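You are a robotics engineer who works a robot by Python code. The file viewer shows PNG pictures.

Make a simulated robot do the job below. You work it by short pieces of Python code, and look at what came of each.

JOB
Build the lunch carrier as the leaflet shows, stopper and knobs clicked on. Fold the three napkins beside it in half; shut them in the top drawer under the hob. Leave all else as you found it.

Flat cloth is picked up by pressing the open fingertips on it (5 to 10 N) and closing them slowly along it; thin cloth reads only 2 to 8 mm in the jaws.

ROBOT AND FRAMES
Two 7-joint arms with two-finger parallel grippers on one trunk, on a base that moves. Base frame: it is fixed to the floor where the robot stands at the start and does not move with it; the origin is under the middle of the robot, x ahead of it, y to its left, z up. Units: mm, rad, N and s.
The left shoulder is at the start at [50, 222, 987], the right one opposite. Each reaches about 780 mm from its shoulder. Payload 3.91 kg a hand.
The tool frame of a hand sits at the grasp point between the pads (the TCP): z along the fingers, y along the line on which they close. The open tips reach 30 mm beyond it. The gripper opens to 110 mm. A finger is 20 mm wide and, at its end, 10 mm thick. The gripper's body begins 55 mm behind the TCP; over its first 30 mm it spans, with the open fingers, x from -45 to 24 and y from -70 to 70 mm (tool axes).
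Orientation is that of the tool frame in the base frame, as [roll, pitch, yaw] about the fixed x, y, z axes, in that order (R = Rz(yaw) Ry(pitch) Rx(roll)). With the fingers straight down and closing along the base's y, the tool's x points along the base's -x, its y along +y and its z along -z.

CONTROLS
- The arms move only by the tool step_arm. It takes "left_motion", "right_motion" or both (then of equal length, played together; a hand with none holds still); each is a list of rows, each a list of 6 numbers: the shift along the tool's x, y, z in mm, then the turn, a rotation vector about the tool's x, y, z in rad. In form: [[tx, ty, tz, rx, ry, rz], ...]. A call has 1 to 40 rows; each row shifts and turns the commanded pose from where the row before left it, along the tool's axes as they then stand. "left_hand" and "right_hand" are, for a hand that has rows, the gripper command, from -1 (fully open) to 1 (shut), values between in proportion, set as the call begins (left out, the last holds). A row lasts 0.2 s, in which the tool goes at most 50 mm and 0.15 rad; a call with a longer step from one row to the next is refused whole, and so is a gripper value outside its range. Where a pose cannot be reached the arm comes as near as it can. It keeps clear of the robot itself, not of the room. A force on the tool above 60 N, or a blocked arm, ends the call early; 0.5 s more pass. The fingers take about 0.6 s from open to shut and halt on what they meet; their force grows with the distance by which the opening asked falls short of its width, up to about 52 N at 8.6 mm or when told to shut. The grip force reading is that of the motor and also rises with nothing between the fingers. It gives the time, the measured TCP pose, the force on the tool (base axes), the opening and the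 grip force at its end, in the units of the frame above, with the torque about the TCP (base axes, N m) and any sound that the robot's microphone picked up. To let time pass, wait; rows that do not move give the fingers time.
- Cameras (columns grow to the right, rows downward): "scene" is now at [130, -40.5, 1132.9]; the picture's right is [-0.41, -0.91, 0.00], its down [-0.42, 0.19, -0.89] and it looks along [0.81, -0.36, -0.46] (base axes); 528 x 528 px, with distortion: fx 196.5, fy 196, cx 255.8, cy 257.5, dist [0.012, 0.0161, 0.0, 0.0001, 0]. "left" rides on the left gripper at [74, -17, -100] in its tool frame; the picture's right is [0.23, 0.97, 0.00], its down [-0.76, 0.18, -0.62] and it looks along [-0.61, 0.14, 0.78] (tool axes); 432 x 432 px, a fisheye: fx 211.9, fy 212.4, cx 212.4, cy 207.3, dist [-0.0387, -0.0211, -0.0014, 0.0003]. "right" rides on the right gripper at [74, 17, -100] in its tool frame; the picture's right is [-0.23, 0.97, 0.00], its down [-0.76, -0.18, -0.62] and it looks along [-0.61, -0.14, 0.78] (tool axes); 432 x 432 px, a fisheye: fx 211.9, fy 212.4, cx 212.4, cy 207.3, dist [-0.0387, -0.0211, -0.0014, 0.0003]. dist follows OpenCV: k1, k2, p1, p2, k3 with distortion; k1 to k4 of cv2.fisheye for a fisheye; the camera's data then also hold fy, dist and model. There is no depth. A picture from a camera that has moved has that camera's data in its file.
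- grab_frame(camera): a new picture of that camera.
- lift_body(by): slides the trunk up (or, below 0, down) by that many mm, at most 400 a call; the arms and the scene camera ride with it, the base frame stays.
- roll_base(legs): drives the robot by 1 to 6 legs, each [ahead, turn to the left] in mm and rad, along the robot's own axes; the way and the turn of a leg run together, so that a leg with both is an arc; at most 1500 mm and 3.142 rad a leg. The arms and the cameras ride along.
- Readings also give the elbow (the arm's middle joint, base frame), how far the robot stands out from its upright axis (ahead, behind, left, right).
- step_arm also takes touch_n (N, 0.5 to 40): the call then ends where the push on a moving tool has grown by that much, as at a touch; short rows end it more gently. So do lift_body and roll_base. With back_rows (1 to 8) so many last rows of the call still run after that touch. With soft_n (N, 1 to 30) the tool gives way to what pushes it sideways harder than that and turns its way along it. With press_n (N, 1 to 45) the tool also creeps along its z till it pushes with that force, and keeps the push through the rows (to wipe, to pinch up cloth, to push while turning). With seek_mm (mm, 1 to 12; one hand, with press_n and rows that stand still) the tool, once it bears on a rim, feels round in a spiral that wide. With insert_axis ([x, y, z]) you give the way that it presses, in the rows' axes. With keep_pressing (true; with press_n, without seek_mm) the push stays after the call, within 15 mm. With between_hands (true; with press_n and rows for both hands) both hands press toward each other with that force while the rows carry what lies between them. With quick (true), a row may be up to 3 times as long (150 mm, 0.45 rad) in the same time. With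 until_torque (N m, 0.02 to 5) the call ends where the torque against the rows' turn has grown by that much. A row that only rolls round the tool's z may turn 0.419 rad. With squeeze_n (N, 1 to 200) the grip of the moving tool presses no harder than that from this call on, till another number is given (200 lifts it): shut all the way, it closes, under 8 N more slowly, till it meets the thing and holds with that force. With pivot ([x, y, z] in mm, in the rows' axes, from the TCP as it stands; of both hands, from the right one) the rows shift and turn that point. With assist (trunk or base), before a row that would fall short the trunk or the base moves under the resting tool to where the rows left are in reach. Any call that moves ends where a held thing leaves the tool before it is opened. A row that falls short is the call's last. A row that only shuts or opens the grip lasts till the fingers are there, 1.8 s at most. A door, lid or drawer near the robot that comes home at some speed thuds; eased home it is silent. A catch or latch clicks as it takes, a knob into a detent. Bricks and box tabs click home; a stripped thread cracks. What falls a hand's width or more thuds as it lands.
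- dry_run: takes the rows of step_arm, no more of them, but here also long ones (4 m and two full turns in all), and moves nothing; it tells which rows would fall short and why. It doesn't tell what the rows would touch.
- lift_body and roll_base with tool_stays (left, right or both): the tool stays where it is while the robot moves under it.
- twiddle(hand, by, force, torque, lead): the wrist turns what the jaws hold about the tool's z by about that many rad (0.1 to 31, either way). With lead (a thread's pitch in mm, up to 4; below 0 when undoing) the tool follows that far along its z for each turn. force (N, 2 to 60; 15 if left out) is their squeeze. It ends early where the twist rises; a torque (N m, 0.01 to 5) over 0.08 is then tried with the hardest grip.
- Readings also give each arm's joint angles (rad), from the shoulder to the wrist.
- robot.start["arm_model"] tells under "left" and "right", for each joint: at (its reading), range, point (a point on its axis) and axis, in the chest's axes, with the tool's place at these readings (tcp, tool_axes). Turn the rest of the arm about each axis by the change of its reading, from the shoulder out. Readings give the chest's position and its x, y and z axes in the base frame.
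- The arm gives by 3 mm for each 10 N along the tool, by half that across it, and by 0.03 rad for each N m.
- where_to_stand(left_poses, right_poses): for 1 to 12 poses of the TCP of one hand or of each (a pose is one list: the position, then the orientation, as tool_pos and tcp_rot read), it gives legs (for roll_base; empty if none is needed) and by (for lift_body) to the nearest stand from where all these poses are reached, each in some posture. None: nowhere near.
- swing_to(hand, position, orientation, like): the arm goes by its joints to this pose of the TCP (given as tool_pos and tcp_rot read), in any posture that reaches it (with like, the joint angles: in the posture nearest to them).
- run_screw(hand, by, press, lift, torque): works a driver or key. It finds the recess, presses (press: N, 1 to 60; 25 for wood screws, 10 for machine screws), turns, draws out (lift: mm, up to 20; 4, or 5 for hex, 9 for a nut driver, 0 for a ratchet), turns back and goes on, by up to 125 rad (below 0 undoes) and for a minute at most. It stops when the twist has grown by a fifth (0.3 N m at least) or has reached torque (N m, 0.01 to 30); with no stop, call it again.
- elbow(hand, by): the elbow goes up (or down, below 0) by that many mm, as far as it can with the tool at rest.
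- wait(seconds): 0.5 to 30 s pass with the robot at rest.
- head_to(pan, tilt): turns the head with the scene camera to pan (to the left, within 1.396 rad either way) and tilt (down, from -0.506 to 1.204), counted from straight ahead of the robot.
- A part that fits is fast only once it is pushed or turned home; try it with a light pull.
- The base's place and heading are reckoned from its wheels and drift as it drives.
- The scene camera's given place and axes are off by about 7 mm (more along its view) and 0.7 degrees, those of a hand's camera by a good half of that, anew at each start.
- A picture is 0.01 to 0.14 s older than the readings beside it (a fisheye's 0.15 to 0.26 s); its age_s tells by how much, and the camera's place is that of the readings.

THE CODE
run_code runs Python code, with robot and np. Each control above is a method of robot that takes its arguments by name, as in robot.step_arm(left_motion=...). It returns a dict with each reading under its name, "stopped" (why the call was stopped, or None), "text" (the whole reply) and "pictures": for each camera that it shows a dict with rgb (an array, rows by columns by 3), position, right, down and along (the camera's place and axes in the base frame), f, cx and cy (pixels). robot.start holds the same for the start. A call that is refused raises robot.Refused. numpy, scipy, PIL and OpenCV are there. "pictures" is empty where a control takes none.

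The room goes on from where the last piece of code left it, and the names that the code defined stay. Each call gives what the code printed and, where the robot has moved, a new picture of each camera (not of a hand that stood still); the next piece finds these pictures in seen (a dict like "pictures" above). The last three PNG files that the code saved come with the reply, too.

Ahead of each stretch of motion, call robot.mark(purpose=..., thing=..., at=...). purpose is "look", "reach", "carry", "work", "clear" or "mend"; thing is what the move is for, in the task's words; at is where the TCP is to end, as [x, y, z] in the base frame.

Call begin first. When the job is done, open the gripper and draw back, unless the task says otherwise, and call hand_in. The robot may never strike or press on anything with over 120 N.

Request:
begin()

```text
The code runs in /workdir/runs/start0.
clock: 0.0
left_tool_pos: [401.6, -41.6, 995.6]
left_tcp_rot: [-3.142, 0.0, -3.14]
left_force: [0.0, 0.0, 0.0]
left_ft_torque: [0.0, 0.0, 0.0]
left_gripper_width: 109.9
left_grip_force: 0.0
left_joint angles: [2.1, 0.084, -1.592, 1.349, 2.082, -1.705, 1.297]
left_elbow: [308.0, 227.0, 1138.0]
right_tool_pos: [340.4, -398.4, 967.5]
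right_tcp_rot: [3.142, 0.0, -3.142]
right_force: [0.0, 0.0, 0.0]
right_ft_torque: [0.0, 0.0, 0.0]
right_gripper_width: 109.9
right_grip_force: 0.0
right_joint angles: [0.051, 2.135, 0.124, 1.869, 2.159, -1.562, 0.318]
right_elbow: [62.0, -473.0, 1149.0]
trunk travel left (down, up): [-229.0, 253.0]
robot x, y, heading: [-1.7, -1.4, 0.003]
stands out: [450.0, 290.0, 290.0, 540.0]
chest position: [-0.0, -0.0, 987.4]
chest axes: [[1.0, 0.0, 0.0], [0.0, 1.0, 0.0], [0.0, 0.0, 1.0]]
head pan, tilt: [-0.422, 0.48]
at 0 s; pictures: scene, right, left
```

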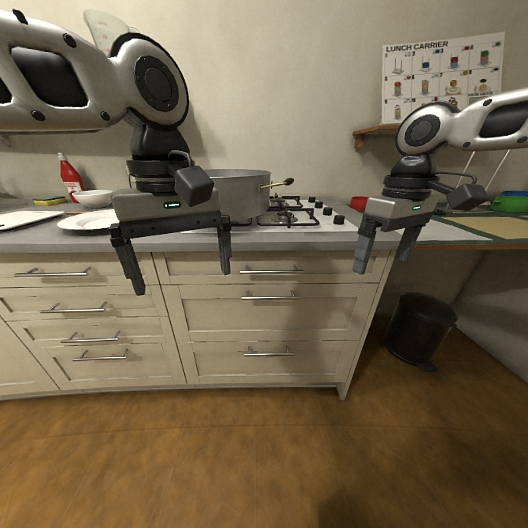

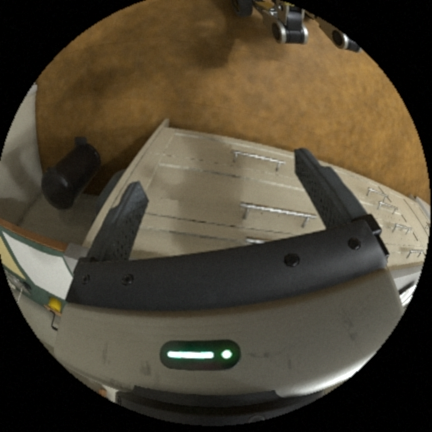

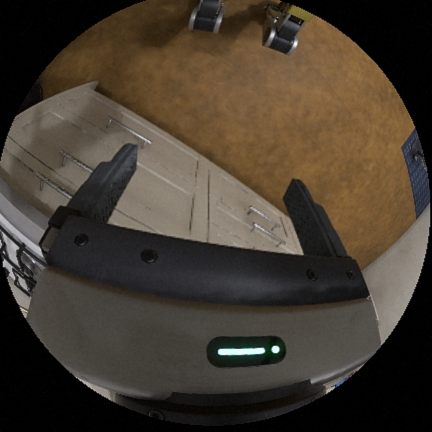

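```python
s=robot.start
print(s.keys())
for k,v in s.items():
    if k not in('pictures','text'): print(k,v)
for k,v in s['pictures'].items():
    print(k,{a:b for a,b in v.items() if a!='rgb'})
from PIL import Image
im=Image.fromarray(s['pictures']['scene']['rgb'])
im.crop((340,20,528,260)).resize((940,1200),Image.LANCZOS).save('a.png')
print([m for m in dir(robot) if not m.startswith('_')])
```

```text
dict_keys(['stopped', 'text', 'clock', 'left_tool_pos', 'left_tcp_rot', 'left_force', 'left_ft_torque', 'left_gripper_width', 'left_grip_force', 'left_joint angles', 'left_elbow', 'right_tool_pos', 'right_tcp_rot', 'right_force', 'right_ft_torque', 'right_gripper_width', 'right_grip_force', 'right_joint angles', 'right_elbow', 'trunk travel left (down, up)', 'robot x, y, heading', 'stands out', 'chest position', 'chest axes', 'head pan, tilt', 'pictures', 'arm_model'])
stopped None
clock 0.0
left_tool_pos [401.6, -41.6, 995.6]
left_tcp_rot [-3.142, 0.0, -3.14]
left_force [0.0, 0.0, 0.0]
left_ft_torque [0.0, 0.0, 0.0]
left_gripper_width 109.9
left_grip_force 0.0
left_joint angles [2.1, 0.084, -1.592, 1.349, 2.082, -1.705, 1.297]
left_elbow [308.0, 227.0, 1138.0]
right_tool_pos [340.4, -398.4, 967.5]
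right_tcp_rot [3.142, 0.0, -3.142]
right_force [0.0, 0.0, 0.0]
right_ft_torque [0.0, 0.0, 0.0]
right_gripper_width 109.9
right_grip_force 0.0
right_joint angles [0.051, 2.135, 0.124, 1.869, 2.159, -1.562, 0.318]
right_elbow [62.0, -473.0, 1149.0]
trunk travel left (down, up) [-229.0, 253.0]
robot x, y, heading [-1.7, -1.4, 0.003]
stands out [450.0, 290.0, 290.0, 540.0]
chest position [-0.0, -0.0, 987.4]
chest axes [[1.0, 0.0, 0.0], [0.0, 1.0, 0.0], [0.0, 0.0, 1.0]]
head pan, tilt [-0.422, 0.48]
arm_model {'left': {'at': [2.09981, 0.08325, -1.59244, 1.35001, 2.08305, -1.70449, 1.29713], 'range': [[-1.15192, 2.96706], [-0.40143, 2.56563], [-2.56563, 2.56563], [0.03491, 2.51327], [-2.86234, 2.86234], [-2.00713, 2.00713], [-3.00197, 3.00197]], 'point': [[50.0, 157.8, 0.0], [50.0, 222.2, 0.0], [126.8, 229.7, 44.9], [307.7, 227.1, 150.1], [348.9, 145.1, 172.1], [401.6, -41.7, 198.1], [401.6, -41.6, 143.1]], 'axis': [[0.0, -1.0, 0.0], [-0.5047, 0.0, 0.8633], [-0.8603, -0.0832, -0.503], [0.503, 0.0216, -0.864], [-0.2692, 0.9539, -0.1329], [-0.9624, -0.2715, 0.0001], [0.0002, -0.0003, 1.0]], 'slides': [False, False, False, False, False, False, False], 'tcp': [401.6, -41.6, 8.1], 'tool_axes': [[-1.0, -0.0013, 0.0002], [-0.0013, 1.0, 0.0003], [-0.0002, 0.0003, -1.0]]}, 'right': {'at': [0.05096, 2.13367, 0.12357, 1.86995, 2.15967, -1.56172, 0.3173], 'range': [[-1.15192, 2.96706], [-0.40143, 2.56563], [-2.56563, 2.56563], [0.03491, 2.51327], [-2.86234, 2.86234], [-2.00713, 2.00713], [-3.00197, 3.00197]], 'point': [[50.0, -157.8, 0.0], [50.0, -222.2, 0.0], [47.6, -297.7, 47.6], [61.6, -472.6, 161.7], [154.5, -459.6, 171.9], [340.5, -398.5, 170.1], [340.5, -398.5, 115.1]], 'axis': [[0.0, -1.0, 0.0], [-0.9987, 0.0, -0.0509], [-0.0272, -0.8457, 0.5329], [-0.1658, 0.5296, 0.8319], [0.95,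 0.3122, -0.0094], [0.3122, -0.95, -0.0007], [-0.0004, 0.0006, -1.0]], 'slides': [False, False, False, False, False, False, False], 'tcp': [340.4, -398.4, -19.9], 'tool_axes': [[-1.0, -0.0002, 0.0004], [-0.0002, 1.0, 0.0006], [-0.0004, 0.0006, -1.0]]}}
scene {'position': array([ 130. ,  -40.5, 1132.9]), 'right': array([-0.4104, -0.9119,  0.    ]), 'down': array([-0.4204,  0.1892, -0.8874]), 'along': array([ 0.8092, -0.3642, -0.461 ]), 'f': 196.5, 'cx': 255.8, 'cy': 257.5, 'fy': 196.0, 'dist': array([0.012 , 0.0161, 0.    , 0.0001, 0.    ]), 'model': 'radial', 'age_s': 0.117}
right {'position': array([ 266.1, -381.6, 1067.1]), 'right': array([2.280e-01, 9.737e-01, 8.000e-04]), 'down': array([ 0.7618, -0.1789,  0.6226]), 'along': array([ 0.6063, -0.1414, -0.7825]), 'f': 211.9, 'cx': 212.4, 'cy': 207.3, 'fy': 212.4, 'dist': array([-0.0387, -0.0211, -0.0014,  0.0003]), 'model': 'fisheye', 'age_s': 0.189}
left {'position': array([ 328.2,  -58.9, 1096. ]), 'right': array([-2.274e-01,  9.737e-01,  7.000e-04]), 'down': array([0.7617, 0.1775, 0.6232]), 'along': array([ 0.6067,  0.1423, -0.782 ]), 'f': 211.9, 'cx': 212.4, 'cy': 207.3, 'fy': 212.4, 'dist': array([-0.0387, -0.0211, -0.0014,  0.0003]), 'model': 'fisheye', 'age_s': 0.241}
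['Refused', 'start']
at 0 s; pictures: a.png
```

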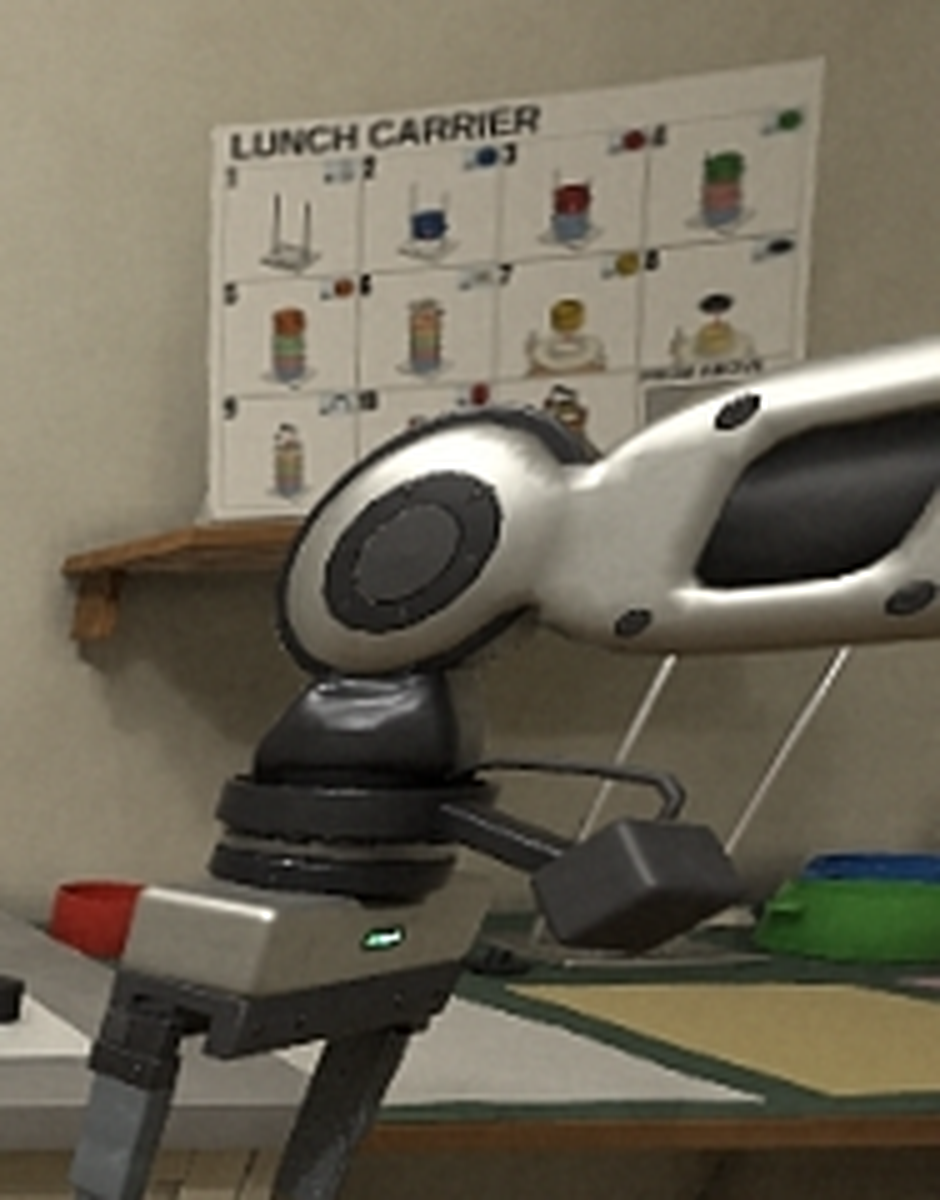

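```python
import cv2, math, pickle
from scipy.spatial.transform import Rotation as Rot
from PIL import Image, ImageDraw
np.set_printoptions(precision=3,suppress=True,linewidth=160)
def Kof(p): return np.array([[p['f'],0,p['cx']],[0,p['fy'],p['cy']],[0,0,1.]])
def Rcam(p):
    R=np.array([p['right'],p['down'],p['along']],float).T
    u,_,vt=np.linalg.svd(R); return u@vt
def ray(p,uv):
    uv=np.array(uv,float).reshape(-1,1,2)
    if p['model']=='fisheye':
        x=(uv[:,0,0]-p['cx'])/p['f']; y=(uv[:,0,1]-p['cy'])/p['fy']
        td=np.hypot(x,y); k=p['dist']; t=td.copy()
        for i in range(20):
            t2=t*t
            f=t*(1+k[0]*t2+k[1]*t2**2+k[2]*t2**3+k[3]*t2**4)-td
            df=1+3*k[0]*t2+5*k[1]*t2**2+7*k[2]*t2**3+9*k[3]*t2**4
            t=t-f/df
        s=np.sin(t)/np.maximum(td,1e-9)
        d=np.stack([x*s,y*s,np.cos(t)],1)
    else:
        n=cv2.undistortPointsIter(uv,Kof(p),np.array(p['dist'],float),None,None,(3,100,1e-9)).reshape(-1,2)
        d=np.c_[n,np.ones(len(n))]; d/=np.linalg.norm(d,axis=1)[:,None]
    d=d@Rcam(p).T
    return d[0] if len(d)==1 else d
def proj(p,P):
    P=np.array(P,float).reshape(-1,3)
    c=(P-p['position'])@Rcam(p)
    if p['model']=='fisheye':
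        r=np.hypot(c[:,0],c[:,1]); t=np.arctan2(r,c[:,2]); k=p['dist']; t2=t*t
        td=t*(1+k[0]*t2+k[1]*t2**2+k[2]*t2**3+k[3]*t2**4)
        td=np.where(t>1.5,9,td)
        s=td/np.maximum(r,1e-9)
        uv=np.stack([c[:,0]*s*p['f']+p['cx'],c[:,1]*s*p['fy']+p['cy']],1)
    else:
        z=np.maximum(c[:,2],1e-3);x=c[:,0]/z;y=c[:,1]/z;k=p['dist'];r2=x*x+y*y
        q=1+k[0]*r2+k[1]*r2**2+k[4]*r2**3
        xd=x*q+2*k[2]*x*y+k[3]*(r2+2*x*x); yd=y*q+k[2]*(r2+2*y*y)+2*k[3]*x*y
        uv=np.stack([xd*p['f']+p['cx'],yd*p['fy']+p['cy']],1)
    return uv[0] if len(uv)==1 else uv
def onz(p,uv,z):
    d=ray(p,uv)
    if d.ndim==1: return p['position']+d*(z-p['position'][2])/d[2]
    return p['position']+d*((z-p['position'][2])/d[:,2])[:,None]
def tri(*obs):
    A=np.zeros((3,3));b=np.zeros(3)
    for p,uv in obs:
        d=ray(p,uv);M=np.eye(3)-np.outer(d,d);A+=M;b+=M@p['position']
    X=np.linalg.solve(A,b)
    return X,[round(float(np.linalg.norm(proj(p,X)-np.array(uv))),1) for p,uv in obs]
def crop(p,box,name='a.png',scale=None,grid=True,marks=None,gain=1):
    x0,y0,x1,y1=box
    if scale is None: scale=max(1,int(1100/max(x1-x0,y1-y0)))
    rgb=p['rgb']
    if gain!=1: rgb=np.clip(255*(rgb/255.)**(1/gain),0,255).astype(np.uint8)
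    im=Image.fromarray(rgb).crop(box).resize(((x1-x0)*scale,(y1-y0)*scale),Image.BICUBIC)
    d=ImageDraw.Draw(im)
    if grid:
        st=10 if max(x1-x0,y1-y0)<=200 else 20
        for x in range((x0//st+1)*st,x1,st):
            X=(x-x0+.5)*scale; d.line([(X,0),(X,8)],fill='yellow'); d.text((X-8,9),str(x),fill='yellow')
            for y in range((y0//st+1)*st,y1,st):
                Y=(y-y0+.5)*scale; d.point([(X,Y),(X+1,Y),(X,Y+1),(X+1,Y+1)],fill='cyan')
        for y in range((y0//st+1)*st,y1,st):
            Y=(y-y0+.5)*scale; d.line([(0,Y),(8,Y)],fill='yellow'); d.text((10,Y-5),str(y),fill='yellow')
    if marks is not None:
        for u,v in np.array(marks).reshape(-1,2):
            X=(u-x0+.5)*scale;Y=(v-y0+.5)*scale
            if abs(X)<5000 and abs(Y)<5000: d.ellipse([X-1.5,Y-1.5,X+1.5,Y+1.5],fill='magenta')
    im.save(name)
def grab(c):
    r=robot.grab_frame(camera=c)
    return r['pictures'][c]
robot.mark(purpose='look',thing='lunch carrier parts and leaflet',at=[340,-398,967])
r=robot.head_to(pan=-1.15,tilt=0.35)
print(r['text'])
S1=grab('scene')
crop(S1,(0,0,528,528))
```

```text
clock: 1.5
left_tool_pos: [401.6, -41.6, 995.6]
left_tcp_rot: [-3.142, 0.0, -3.14]
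left_force: [-0.1, -0.1, 0.1]
left_ft_torque: [0.02, -0.01, 0.0]
left_gripper_width: 109.9
left_grip_force: 0.1
left_joint angles: [2.1, 0.084, -1.592, 1.349, 2.082, -1.705, 1.297]
left_elbow: [308.0, 227.0, 1138.0]
right_tool_pos: [340.4, -398.4, 967.5]
right_tcp_rot: [3.142, 0.0, -3.142]
right_force: [0.0, 0.0, 0.0]
right_ft_torque: [0.0, 0.0, 0.0]
right_gripper_width: 109.9
right_grip_force: 0.0
right_joint angles: [0.051, 2.135, 0.124, 1.869, 2.159, -1.562, 0.318]
right_elbow: [62.0, -473.0, 1149.0]
trunk travel left (down, up): [-229.0, 253.0]
robot x, y, heading: [-1.7, -1.4, 0.003]
stands out: [450.0, 290.0, 290.0, 540.0]
chest position: [-0.0, -0.0, 987.4]
chest axes: [[1.0, 0.0, 0.0], [0.0, 1.0, 0.0], [0.0, 0.0, 1.0]]
head pan, tilt: [-1.148, 0.349]
at 1 s; pictures: scene, a.png
```

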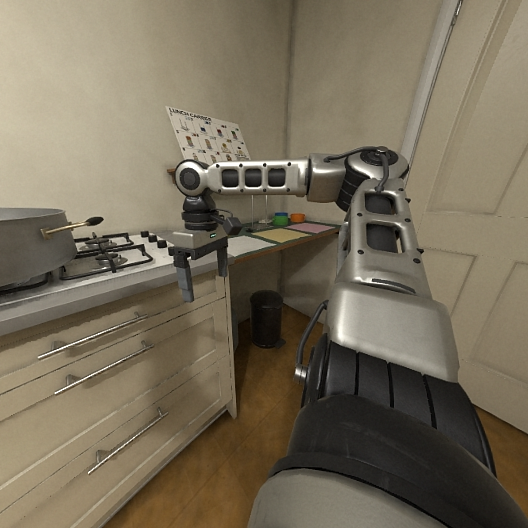

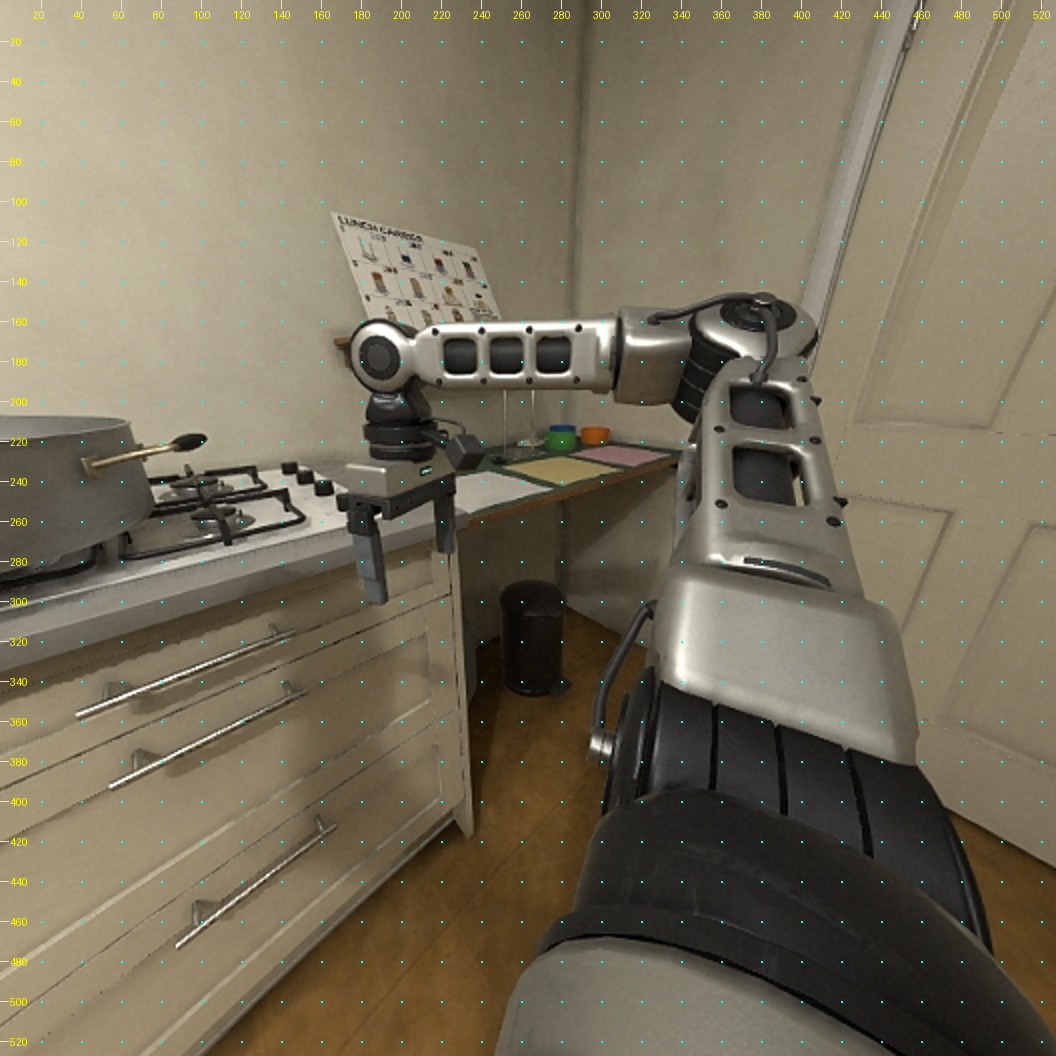

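```python
S0=robot.start['pictures']['scene']
print(S1['position'])
for n,p,uv in [('cab foot R',S0,(343,400)),('plinth',S0,(335,387)),('plinth L',S0,(5,399)),('bin',S0,(410,367)),('wall floor',S0,(460,330)),('wall floor2',S0,(527,383)),('cab foot',S1,(235,418)),('corner',S1,(282,302)),('wallR',S1,(310,318)),('door',S1,(475,405)),('door2',S1,(527,434)),('bin',S1,(266,347))]:
    print(n,onz(p,uv,0))
for z in (800,850,870,900):
  print(z)
  for n,p,uv in [('counter edge L',S0,(2,247)),('counter edge R',S0,(360,243)),('table edge',S0,(420,243)),('table edge',S0,(527,243)),('table end',S1,(340,227)),('counter corner',S1,(233,256))]:
    print('  ',n,onz(p,uv,z))
crop(S0,(130,170,420,420),'a.png')
crop(S1,(210,170,350,280),'b.png')
```

```text
[  81.3  -92.  1145.9]
cab foot R [ 470.539 -688.689    0.   ]
plinth [ 534.746 -698.071    0.   ]
plinth L [1217.94   864.297    0.   ]
bin [  447.631 -1190.938     0.   ]
wall floor [  489.183 -1805.322     0.   ]
wall floor2 [  175.737 -1665.152     0.   ]
cab foot [ 463.128 -677.793    0.   ]
corner [  558.167 -1826.708     0.   ]
wallR [  245.187 -1676.971     0.   ]
door [ -684.296 -1302.819     0.   ]
door2 [ -816.808 -1244.312     0.   ]
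bin [  488.345 -1187.65      0.   ]
800
   counter edge L [1197.293  554.638  800.   ]
   counter edge R [ 654.66  -763.518  800.   ]
   table edge [ 551.822 -987.891  800.   ]
   table edge [  385.926 -1338.977   800.   ]
   table end [  110.373 -1992.62    800.   ]
   counter corner [ 588.422 -930.159  800.   ]
850
   counter edge L [1036.991  465.251  850.   ]
   counter edge R [ 575.859 -654.924  850.   ]
   table edge [ 488.466 -845.597  850.   ]
   table edge [  347.487 -1143.952   850.   ]
   table end [  106.17  -1717.885   850.   ]
   counter corner [ 515.117 -809.002  850.   ]
870
   counter edge L [972.87  429.496 870.   ]
   counter edge R [ 544.338 -611.486  870.   ]
   table edge [ 463.124 -788.68   870.   ]
   table edge [  332.112 -1065.942   870.   ]
   table end [  104.489 -1607.991   870.   ]
   counter corner [ 485.795 -760.54   870.   ]
900
   counter edge L [876.689 375.864 900.   ]
   counter edge R [ 497.057 -546.33   900.   ]
   table edge [ 425.111 -703.304  900.   ]
   table edge [ 309.048 -948.927  900.   ]
   table end [  101.968 -1443.149   900.   ]
   counter corner [ 441.812 -687.846  900.   ]
at 1 s; pictures: a.png, b.png
```

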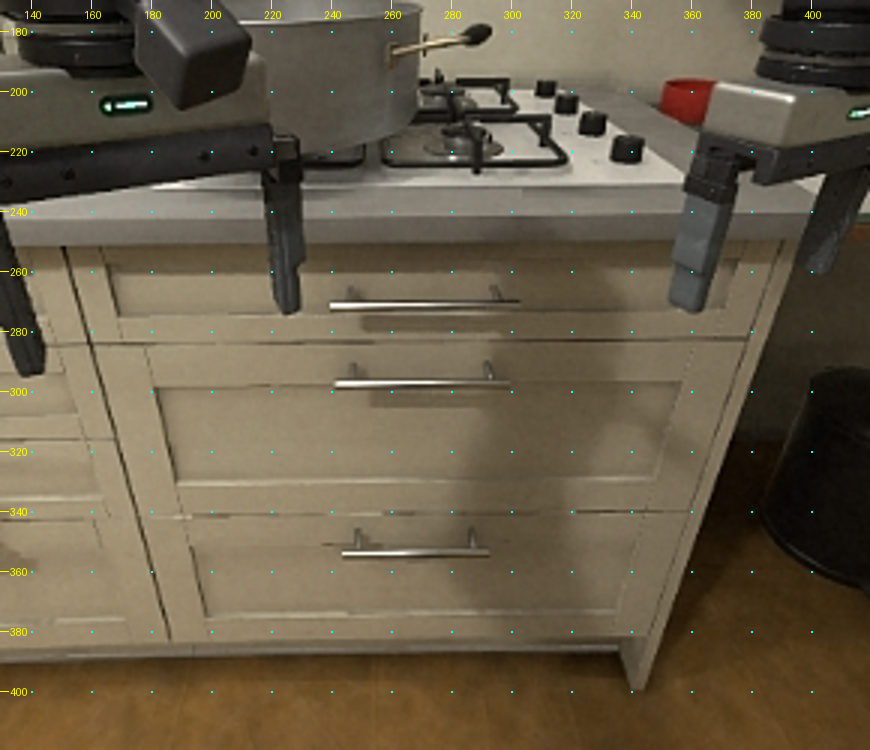

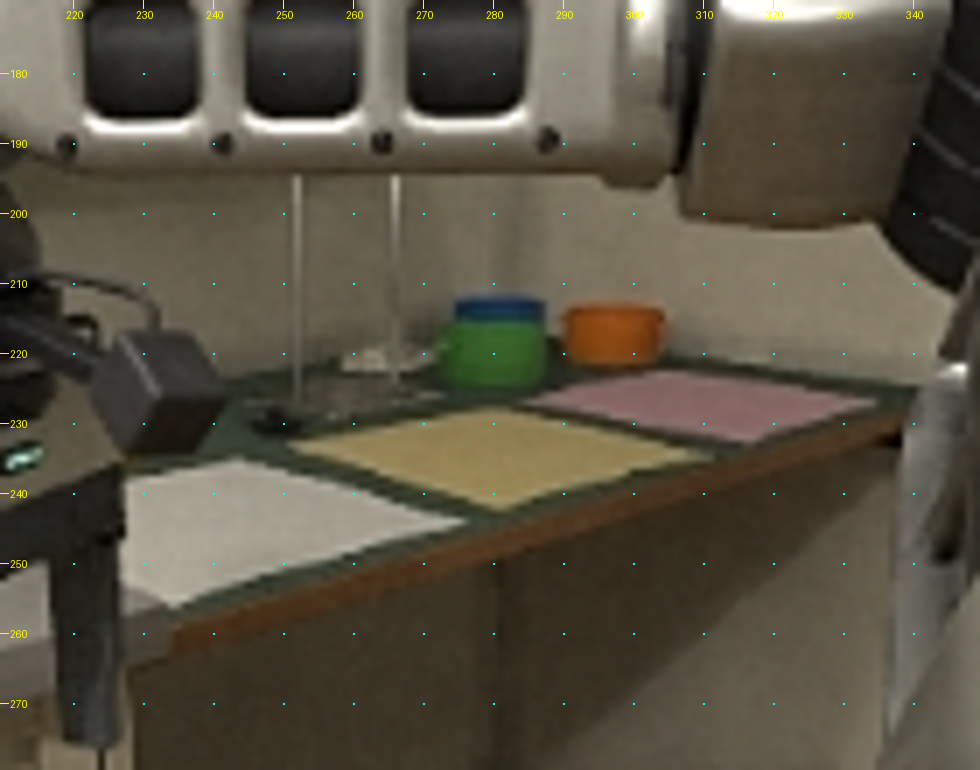

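```python
TH=-0.412
U=np.array([np.cos(TH),np.sin(TH),0]);V=np.array([-np.sin(TH),np.cos(TH),0]);Z=np.array([0,0,1.])
RW=np.array([U,V,Z]).T
def W(P): return np.array(P,float)@RW
def B(p): return np.array(p,float)@RW.T
for z in (860,880):
  print(z)
  for n,uv in [('white',(235,256)),('white',(276,244)),('white',(243.5,235)),('yel',(251,233.5)),('yel',(280,242)),('yel',(310,234.5)),('yel',(280,228)),('pink',(285,227)),('pink',(316,232.5)),('pink',(335,227)),('pink',(304,222.5)),('rod',(252,228)),('rod2',(266,225)),('green',(280,225)),('orange',(297,222)),('edge',(340,227))]:
    print('  ',n,W(onz(S1,uv,z)))
  print('red',W(onz(S0,(360,211),z)))
AM=robot.start['arm_model']
def fk(side,q,full=False):
    m=AM[side];R=np.eye(3);t=np.zeros(3);pts=[];axs=[]
    for i in range(7):
        a=np.array(m['axis'][i]);a=a/np.linalg.norm(a);p=np.array(m['point'][i])
        pts.append(R@p+t);axs.append(R@a)
        Ri=Rot.from_rotvec(a*(q[i]-m['at'][i])).as_matrix()
        t=R@(p-Ri@p)+t;R=R@Ri
    P=R@np.array(m['tcp'])+t;Rt=R@np.array(m['tool_axes']).T
    return (P,Rt,np.array(pts),np.array(axs)) if full else (P,Rt)
for s in('left','right'):
    P,R,pts,ax=fk(s,[0]*7,True);print(s,P,R,pts,ax,sep='\n')
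print(robot.where_to_stand(right_poses=[list(B([1000,-1100,900]))+[3.1416,0,3.1416+TH]]))
```

```text
860
   white [ 767.002 -525.124  860.   ]
   white [ 774.385 -796.696  860.   ]
   white [1046.014 -797.351  860.   ]
   yel [1045.756 -858.674  860.   ]
   yel [ 786.25  -841.875  860.   ]
   yel [  776.214 -1113.428   860.   ]
   yel [ 1037.144 -1128.782   860.   ]
   pink [ 1036.654 -1184.092   860.   ]
   pink [  781.758 -1190.781   860.   ]
   pink [  787.277 -1454.899   860.   ]
   pink [ 1053.582 -1448.396   860.   ]
   rod [1173.48  -978.983  860.   ]
   rod2 [ 1187.798 -1136.48    860.   ]
   green [ 1114.326 -1217.035   860.   ]
   orange [ 1107.579 -1425.473   860.   ]
   edge [  762.427 -1481.607   860.   ]
red [1209.025 -568.308  860.   ]
880
   white [ 721.135 -492.009  880.   ]
   white [ 728.001 -744.583  880.   ]
   white [ 980.629 -745.193  880.   ]
   yel [ 980.389 -802.226  880.   ]
   yel [ 739.037 -786.602  880.   ]
   yel [  729.702 -1039.159   880.   ]
   yel [  972.38  -1053.438   880.   ]
   pink [  971.924 -1104.879   880.   ]
   pink [  734.859 -1111.1     880.   ]
   pink [  739.992 -1356.742   880.   ]
   pink [  987.668 -1350.694   880.   ]
   rod [1099.178 -914.118  880.   ]
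   rod2 [ 1112.495 -1060.598   880.   ]
   green [ 1044.162 -1135.518   880.   ]
   orange [ 1037.888 -1329.375   880.   ]
   edge [  716.881 -1381.582   880.   ]
red [1130.338 -525.563  880.   ]
left
[  49.99   222.243 -775.656]
[[-1.  0.  0.]
 [ 0.  1. -0.]
 [-0. -0. -1.]]
[[  50.     157.8      0.   ]
 [  50.     222.2      0.   ]
 [  50.003  222.276  -89.278]
 [  70.024  222.228 -297.599]
 [  50.056  222.282 -389.831]
 [  50.03   222.267 -585.656]
 [  49.956  222.295 -640.656]]
[[ 0. -1.  0.]
 [ 1.  0.  0.]
 [-0. -0.  1.]
 [-0. -1.  0.]
 [ 0. -0.  1.]
 [-0. -1.  0.]
 [-0.  0.  1.]]
right
[  50.035 -222.237 -775.633]
[[-1.  0.  0.]
 [ 0.  1. -0.]
 [-0. -0. -1.]]
[[  50.    -157.8      0.   ]
 [  50.    -222.2      0.   ]
 [  50.023 -222.219  -89.285]
 [  69.954 -222.2   -297.63 ]
 [  49.967 -222.172 -389.847]
 [  50.027 -222.207 -585.633]
 [  50.05  -222.249 -640.633]]
[[ 0. -1.  0.]
 [-1.  0.  0.]
 [-0.  0. -1.]
 [ 0. -1.  0.]
 [ 0. -0. -1.]
 [-0. -1.  0.]
 [ 0. -0. -1.]]
{'stopped': None, 'text': 'legs: [[0.0, -1.391], [838.5, 0.0], [0.0, 1.391]]\nby: 0.0', 'legs': [[0.0, -1.391], [838.5, 0.0], [0.0, 1.391]], 'by': 0.0, 'pictures': {}}
at 1 s; pictures: scene
```

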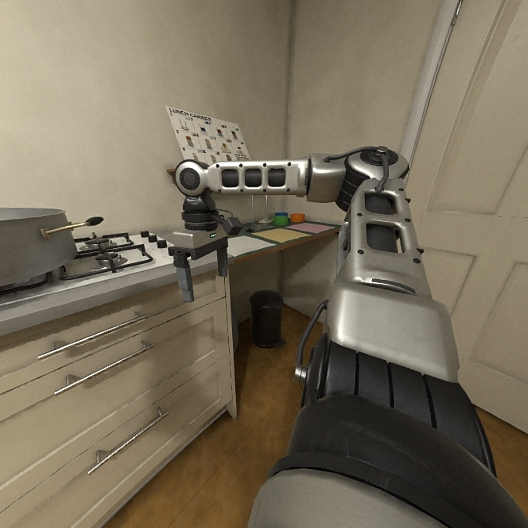

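```python
from scipy.optimize import least_squares
LO=np.array(AM['left']['range'])[:,0];HI=np.array(AM['left']['range'])[:,1]
def ik(side,P,R,q0,elb=None,w=0.02,wq=0.0):
    def f(q):
        p,r,pts,ax=fk(side,q,True)
        e=[(p-P),300*Rot.from_matrix(r@R.T).as_rotvec(),wq*(q-q0)]
        if elb is not None: e.append(w*(pts[3]-elb))
        return np.concatenate(e)
    s=least_squares(f,np.clip(q0,LO+.03,HI-.03),bounds=(LO+.02,HI-.02))
    p,r,pts,ax=fk(side,s.x,True)
    return s.x,np.linalg.norm(p-P),np.linalg.norm(Rot.from_matrix(r@R.T).as_rotvec()),pts[3]
def Rd(yaw=0,tilt=0,roll=0):
    # tool down, camera toward the robot at yaw 0; tilt>0: fingers lean forward
    return (Rot.from_euler('z',yaw)*Rot.from_euler('y',-tilt)*Rot.from_euler('x',roll)).as_matrix()@np.diag([-1.,1,-1])
for P in ([380,-230,-200],[380,-200,-230],[330,-230,-260]):
  for elb in ([50,-300,-300],[100,-450,-100]):
    print(P,ik('right',np.array(P,float),Rd(),np.array([0.3,0.8,0.,1.8,1.5,-1.5,0.]),np.array(elb,float)))
for P in ([380,230,-200],):
  for elb in ([50,300,-300],[100,450,-100]):
    print(P,ik('left',np.array(P,float),Rd(),np.array([0.3,0.8,0.,1.8,1.5,-1.5,0.]),np.array(elb,float)))
    print(P,ik('left',np.array(P,float),Rd(),np.array([0.3,0.8,0.,1.8,-1.5,-1.5,0.]),np.array(elb,float)))
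print(robot.dry_run(right_motion=[[-40,170,180,0,0,0]],left_motion=[[20,270,200,0,0,0]])['text'])
crop(robot.start['pictures']['right'],(180,0,400,120),'a.png',gain=1.5)
```

```text
[380, -230, -200] (array([ 0.864,  0.861, -0.744,  2.083,  1.285, -1.987,  0.974]), np.float64(0.10600254313485581), np.float64(0.0003334747602505896), array([ 214.872, -439.091, -121.476]))
[380, -230, -200] (array([ 0.952,  0.914, -0.86 ,  2.083,  1.337, -1.911,  0.996]), np.float64(0.041394855223078626), np.float64(8.286266444226374e-05), array([ 215.295, -448.711, -101.74 ]))
[380, -200, -230] (array([ 0.791,  0.751, -0.766,  2.071,  1.161, -1.987,  1.005]), np.float64(0.1043795859147762), np.float64(0.00032942728013223146), array([ 221.49 , -415.247, -149.347]))
[380, -200, -230] (array([ 0.952,  0.846, -0.973,  2.071,  1.265, -1.846,  1.061]), np.float64(0.046575180240883106), np.float64(9.518299088562377e-05), array([ 227.276, -434.12 , -112.443]))
[330, -230, -260] (array([ 0.466,  0.835, -0.551,  2.25 ,  1.064, -1.987,  0.941]), np.float64(0.09762615653804234), np.float64(0.0003104099102482005), array([ 158.429, -435.813, -177.746]))
[330, -230, -260] (array([ 0.703,  1.005, -0.855,  2.25 ,  1.197, -1.781,  1.043]), np.float64(0.026639807078247844), np.float64(5.5284499862791764e-05), array([ 171.357, -465.355, -122.998]))
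[380, 230, -200] (array([ 0.864,  0.861, -0.744,  2.083,  1.285, -1.987,  0.974]), np.float64(0.10599580037619244), np.float64(0.0003334342699035324), array([ 214.821,  439.058, -121.535]))
[380, 230, -200] (array([ 0.864,  0.861, -0.744,  2.083,  1.285, -1.987,  0.974]), np.float64(0.10599580773476998), np.float64(0.00033343428988176347), array([ 214.821,  439.058, -121.535]))
[380, 230, -200] (array([ 0.952,  0.914, -0.86 ,  2.083,  1.337, -1.911,  0.996]), np.float64(0.04138389614956995), np.float64(8.283772127125569e-05), array([ 215.247,  448.706, -101.746]))
[380, 230, -200] (array([ 0.952,  0.914, -0.86 ,  2.083,  1.337, -1.911,  0.996]), np.float64(0.041383894713467366), np.float64(8.283777200031209e-05), array([ 215.247,  448.706, -101.746]))
every row is in reach
at 1 s; pictures: scene, a.png
```

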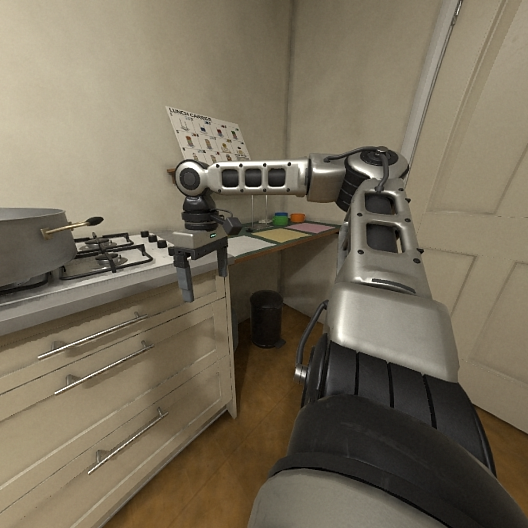

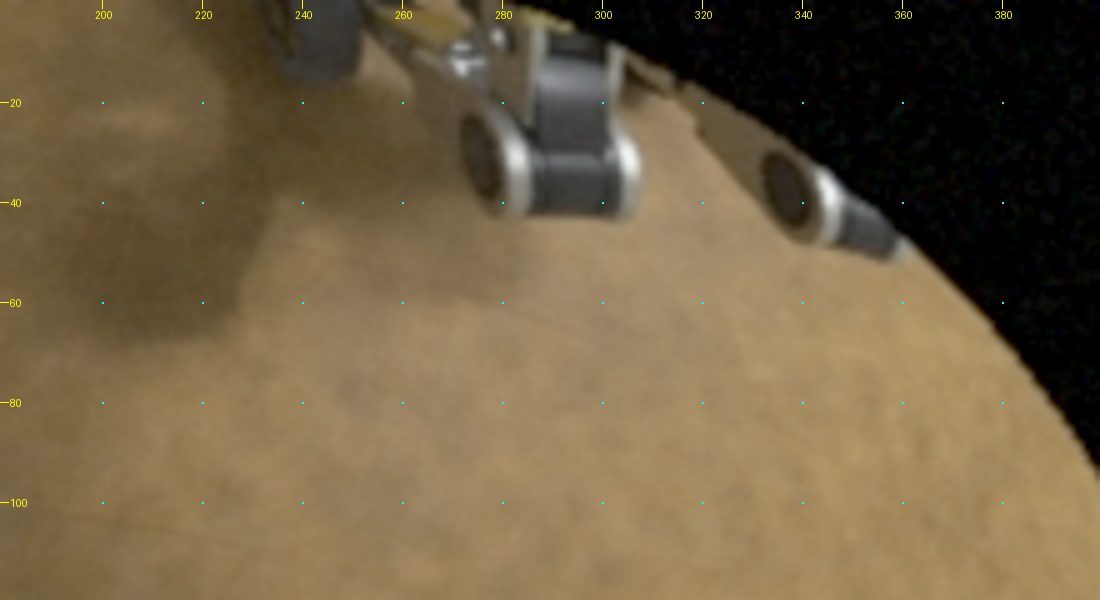

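```python
ST=dict(r)
def upd(r):
    global ST
    for k,v in r.items():
        if k!='pictures': ST[k]=v
    return r
def pose(side):
    return np.array(ST[side+'_tool_pos'],float),Rot.from_euler('xyz',ST[side+'_tcp_rot']).as_matrix()
def show(r=None,sides=('left','right')):
    r=r or ST
    print('t',r.get('clock'),'stopped:',r.get('stopped'),'| base',ST['robot x, y, heading'],'chest',ST['chest position'],'out',ST['stands out'])
    for s in sides:
        P,R=pose(s)
        print(' ',s,'W',W(P).round(1),'z',(RW.T@R[:,2]).round(3),'y',(RW.T@R[:,1]).round(3),'F',W(ST[s+'_force']).round(1),'T',W(ST[s+'_ft_torque']).round(2),'w',ST[s+'_gripper_width'],'g',ST[s+'_grip_force'],'elb',W(ST[s+'_elbow']).round(0),'q',ST[s+'_joint angles'])
    known=('clock','left_','right_','trunk travel','robot x','stands out','chest ','head pan')
    for l in r['text'].split('\n'):
        if not l.startswith(known): print('  >>',l)
def dense(P0,R0,wps,blend):
    Ps=[P0]+[np.array(w[0],float) for w in wps];Rs=[R0]
    for w in wps: Rs.append(Rs[-1] if w[1] is None else w[1])
    pts=[];rs=[]
    for i in range(len(wps)):
        rv=Rot.from_matrix(Rs[i].T@Rs[i+1]).as_rotvec()
        L=max(np.linalg.norm(Ps[i+1]-Ps[i]),np.linalg.norm(rv)*330);n=max(1,int(np.ceil(L/1.0)))
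        t=np.arange(n)/n
        pts.append(Ps[i]+np.outer(t,Ps[i+1]-Ps[i]));rs.append((Rot.from_matrix(Rs[i])*Rot.from_rotvec(np.outer(t,rv))).as_quat().reshape(-1,4))
    pts=np.vstack(pts+[Ps[-1][None]]);rs=np.vstack(rs+[Rot.from_matrix(Rs[-1]).as_quat()[None]])
    for i in range(1,len(rs)):
        if rs[i]@rs[i-1]<0: rs[i]*=-1
    if blend and len(wps)>1:
        X=np.c_[pts,rs];Y=X.copy();N=len(X)
        for i in range(N):
            k=min(int(blend),i,N-1-i);Y[i]=X[i-k:i+k+1].mean(0)
        pts=Y[:,:3];rs=Y[:,3:]/np.linalg.norm(Y[:,3:],axis=1)[:,None]
    return pts,rs
def prof(L,v,n=None):
    if n is None:
        n=1
        while True:
            w=np.minimum(1,np.minimum(np.arange(1,n+1),np.arange(n,0,-1))/2.2)
            if L*w.max()/w.sum()<=v: break
            n+=1
    w=np.minimum(1,np.minimum(np.arange(1,n+1),np.arange(n,0,-1))/2.2)
    return np.cumsum(w)/w.sum()
def mkrows(side,wps,v=45,blend=30,n=None,start=None):
    P0,R0=pose(side) if start is None else start
    pts,rs=dense(P0,R0,wps,blend)
    s=prof(len(pts)-1,v,n)*(len(pts)-1)
    rows=[];P=P0;R=R0
    for x in s:
        i=min(int(x),len(pts)-2);f=x-i
        Pn=pts[i]*(1-f)+pts[i+1]*f;q=rs[i]*(1-f)+rs[i+1]*f;Rn=Rot.from_quat(q).as_matrix()
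        rows.append([float(a) for a in np.r_[R.T@(Pn-P),Rot.from_matrix(R.T@Rn).as_rotvec()]]);P=Pn;R=Rn
    return rows
def toB(wps): return [(B(p),None if R is None else RW@R) for p,R in wps]
def go(left=None,right=None,v=45,blend=30,lh=None,rh=None,dry=False,pre=0,post=0,quiet=False,**kw):
    # waypoints in wall axes
    d={s:toB(w) for s,w in (('left',left),('right',right)) if w is not None}
    n=max(len(mkrows(s,w,v,blend)) for s,w in d.items())
    a={s+'_motion':[[0.]*6]*pre+mkrows(s,w,v,blend,n)+[[0.]*6]*post for s,w in d.items()}
    if dry:
        t=robot.dry_run(**a)['text'];print('dry',n,t);return t
    if lh is not None:a['left_hand']=lh
    if rh is not None:a['right_hand']=rh
    r=upd(robot.step_arm(**a,**kw))
    if not quiet: show(r,list(d))
    return r
def wpose(side):
    P,R=pose(side);return W(P),RW.T@R
def opn(mm): return float(np.clip(1-2*mm/110,-1,1))
def chestW():
    return W(ST['chest position']),RW.T@np.array(ST['chest axes']).T
robot.mark(purpose='reach',thing='lunch carrier parts on the table',at=[400,-230,1080])
r=upd(robot.lift_body(by=235));show(r)
c,Rc=chestW()
Rr=Rc@Rd(0,0.55)
L=[(c+Rc@np.array([420,230,-150]),Rr)];Rt=[(c+Rc@np.array([420,-230,-150]),Rr)]
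go(left=L,right=Rt,dry=True)
go(left=L,right=Rt)
```

```text
t 5.0 stopped: None | base [-1.7, -1.4, 0.003] chest [0.0, 0.0, 1221.4] out [450.0, 290.0, 290.0, 540.0]
  left W [ 384.6  122.7 1230. ] z [-0.  0. -1.] y [-0.402  0.916  0.   ] F [-1.8 -0.3 -0.6] T [-0.14 -0.31 -0.3 ] w 109.9 g 0.1 elb [ 190.  331. 1372.] q [2.101, 0.084, -1.593, 1.349, 2.086, -1.705, 1.297]
  right W [ 471.4 -228.8 1201.7] z [ 0. -0. -1.] y [-0.4    0.916 -0.   ] F [ 1.8 -1.2 -1.9] T [ 0.19  0.17 -0.21] w 109.9 g 0.0 elb [ 245. -408. 1384.] q [0.052, 2.136, 0.122, 1.869, 2.161, -1.56, 0.316]
dry 9 every row is in reach
t 7.2 stopped: None | base [-1.7, -1.4, 0.003] chest [0.0, -0.2, 1221.8] out [440.0, 290.0, 550.0, 500.0]
  left W [ 292.7  378.8 1071.4] z [ 0.48   0.208 -0.853] y [-0.402  0.916 -0.003] F [0.1 1.  0.2] T [-0.11 -0.09 -0.01] w 109.9 g 0.1 elb [ -23.  517. 1270.] q [1.965, 1.129, -1.963, 2.32, 1.143, -1.236, 1.279]
  right W [ 476.5  -42.  1071.9] z [ 0.48   0.211 -0.851] y [-0.402  0.916  0.   ] F [ 3.9 -0.8 -0.4] T [0.06 0.29 0.14] w 109.9 g 0.0 elb [ 341. -323. 1386.] q [-0.597, 2.328, 0.478, 2.32, 1.22, -0.817, 1.48]
  >> left joints allow a turn about the tool's z of: [4.363, -1.745]
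  >> right joints allow a turn about the tool's z of: [1.571, -4.538]
at 7 s; pictures: scene, right, left
```

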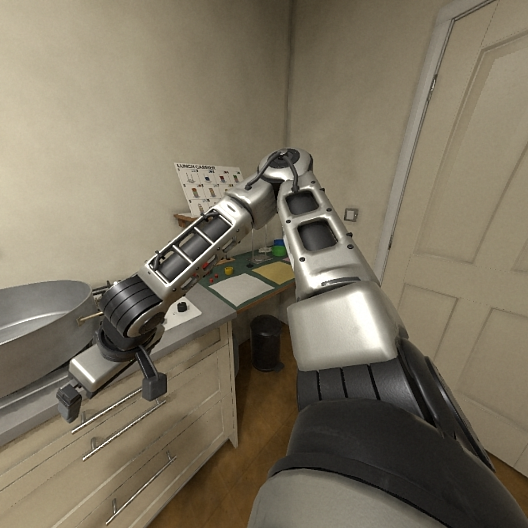

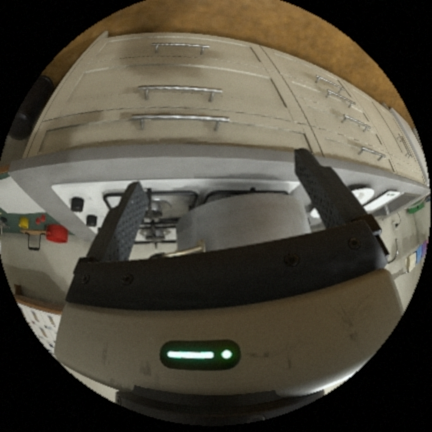

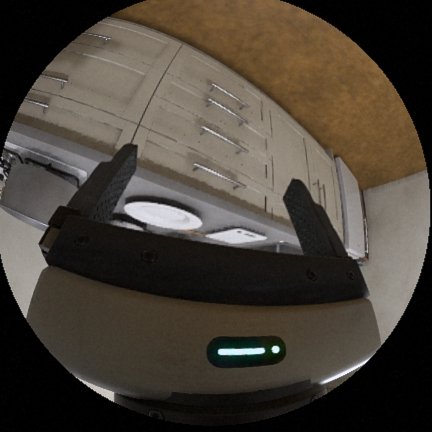

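```python
S2=seen['scene'];HR2=seen['right'];HL2=seen['left']
r=upd(robot.elbow(hand='right',by=-400));show(r,['right'])
r=upd(robot.elbow(hand='left',by=-280));show(r,['left'])
S3=grab('scene');crop(S3,(150,130,400,380))
```

```text
t 8.6 stopped: None | base [-1.7, -1.4, 0.003] chest [-0.0, 0.1, 1222.2] out [440.0, 290.0, 550.0, 550.0]
  right W [ 476.4  -42.1 1071.8] z [ 0.479  0.21  -0.853] y [-0.402  0.916 -0.   ] F [ 3.6 -2.   0. ] T [0.21 0.3  0.29] w 109.9 g 0.0 elb [ 363. -366. 1279.] q [-1.114, 2.028, 1.108, 2.32, 1.15, -1.211, 1.292]
  >> right hand out of reach, approached as far as the arm can: row 1
t 11.2 stopped: None | base [-1.7, -1.4, 0.003] chest [0.1, -0.1, 1221.7] out [440.0, 290.0, 470.0, 550.0]
  left W [ 292.7  378.6 1071.6] z [ 0.477  0.205 -0.855] y [-0.403  0.915 -0.005] F [-0.3  1.  -0.2] T [-0.03 -0.08 -0.05] w 109.9 g 0.0 elb [  22.  446. 1035.] q [0.595, 0.663, -0.335, 2.318, 0.719, -2.0, 0.74]
  >> left hand out of reach, approached as far as the arm can: row 1
at 11 s; pictures: scene, a.png
```

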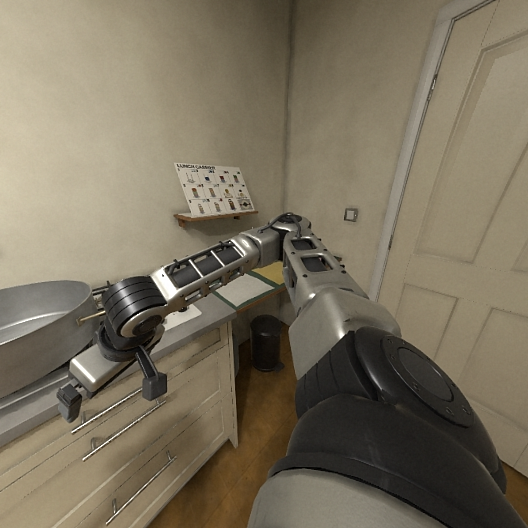

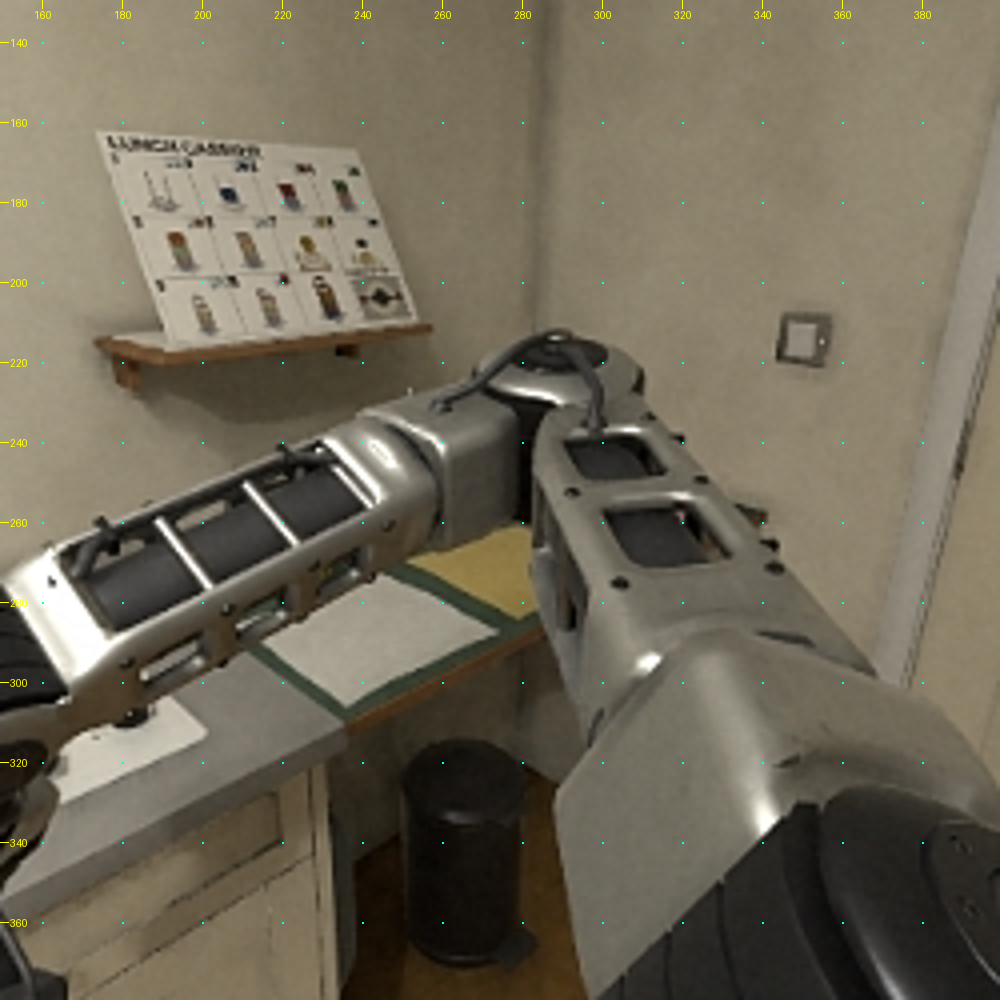

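```python
def c2w(p):
    c,Rc=chestW();return c+np.array(p)@Rc.T
qa=np.array(ST['right_joint angles']);qb=np.array([0.62,0.68,-0.37,2.318,0.75,-1.97,0.76])
for t in np.linspace(0,1,7):
    P,R,pts,ax=fk('right',qa+(qb-qa)*t,True);print(c2w(P).round(),c2w(pts[3]).round())
P,R=pose('right')
r=upd(robot.swing_to(hand='right',position=[float(x) for x in P],orientation=[float(x) for x in ST['right_tcp_rot']],like=[float(x) for x in qb]));show(r,['right'])
S3=grab('scene');crop(S3,(150,130,400,380))
```

```text
[ 477.  -42. 1072.] [ 364. -366. 1280.]
[ 513. -139. 1093.] [ 314. -418. 1269.]
[ 516. -207. 1090.] [ 274. -448. 1226.]
[ 507. -227. 1067.] [ 256. -450. 1162.]
[ 499. -194. 1044.] [ 266. -421. 1098.]
[ 491. -123. 1044.] [ 301. -365. 1052.]
[ 474.  -35. 1074.] [ 347. -289. 1040.]
t 15.3 stopped: None | base [-1.7, -1.4, 0.003] chest [0.0, 0.1, 1223.2] out [440.0, 290.0, 470.0, 530.0]
  right W [ 476.8  -42.2 1072. ] z [ 0.474  0.211 -0.855] y [-0.406  0.914  0.   ] F [ 2.4  0.6 -1.1] T [-0.12  0.13  0.  ] w 109.9 g 0.0 elb [ 363. -346. 1119.] q [0.857, 0.979, -0.71, 2.316, 0.942, -1.723, 0.993]
at 15 s; pictures: scene, a.png
```

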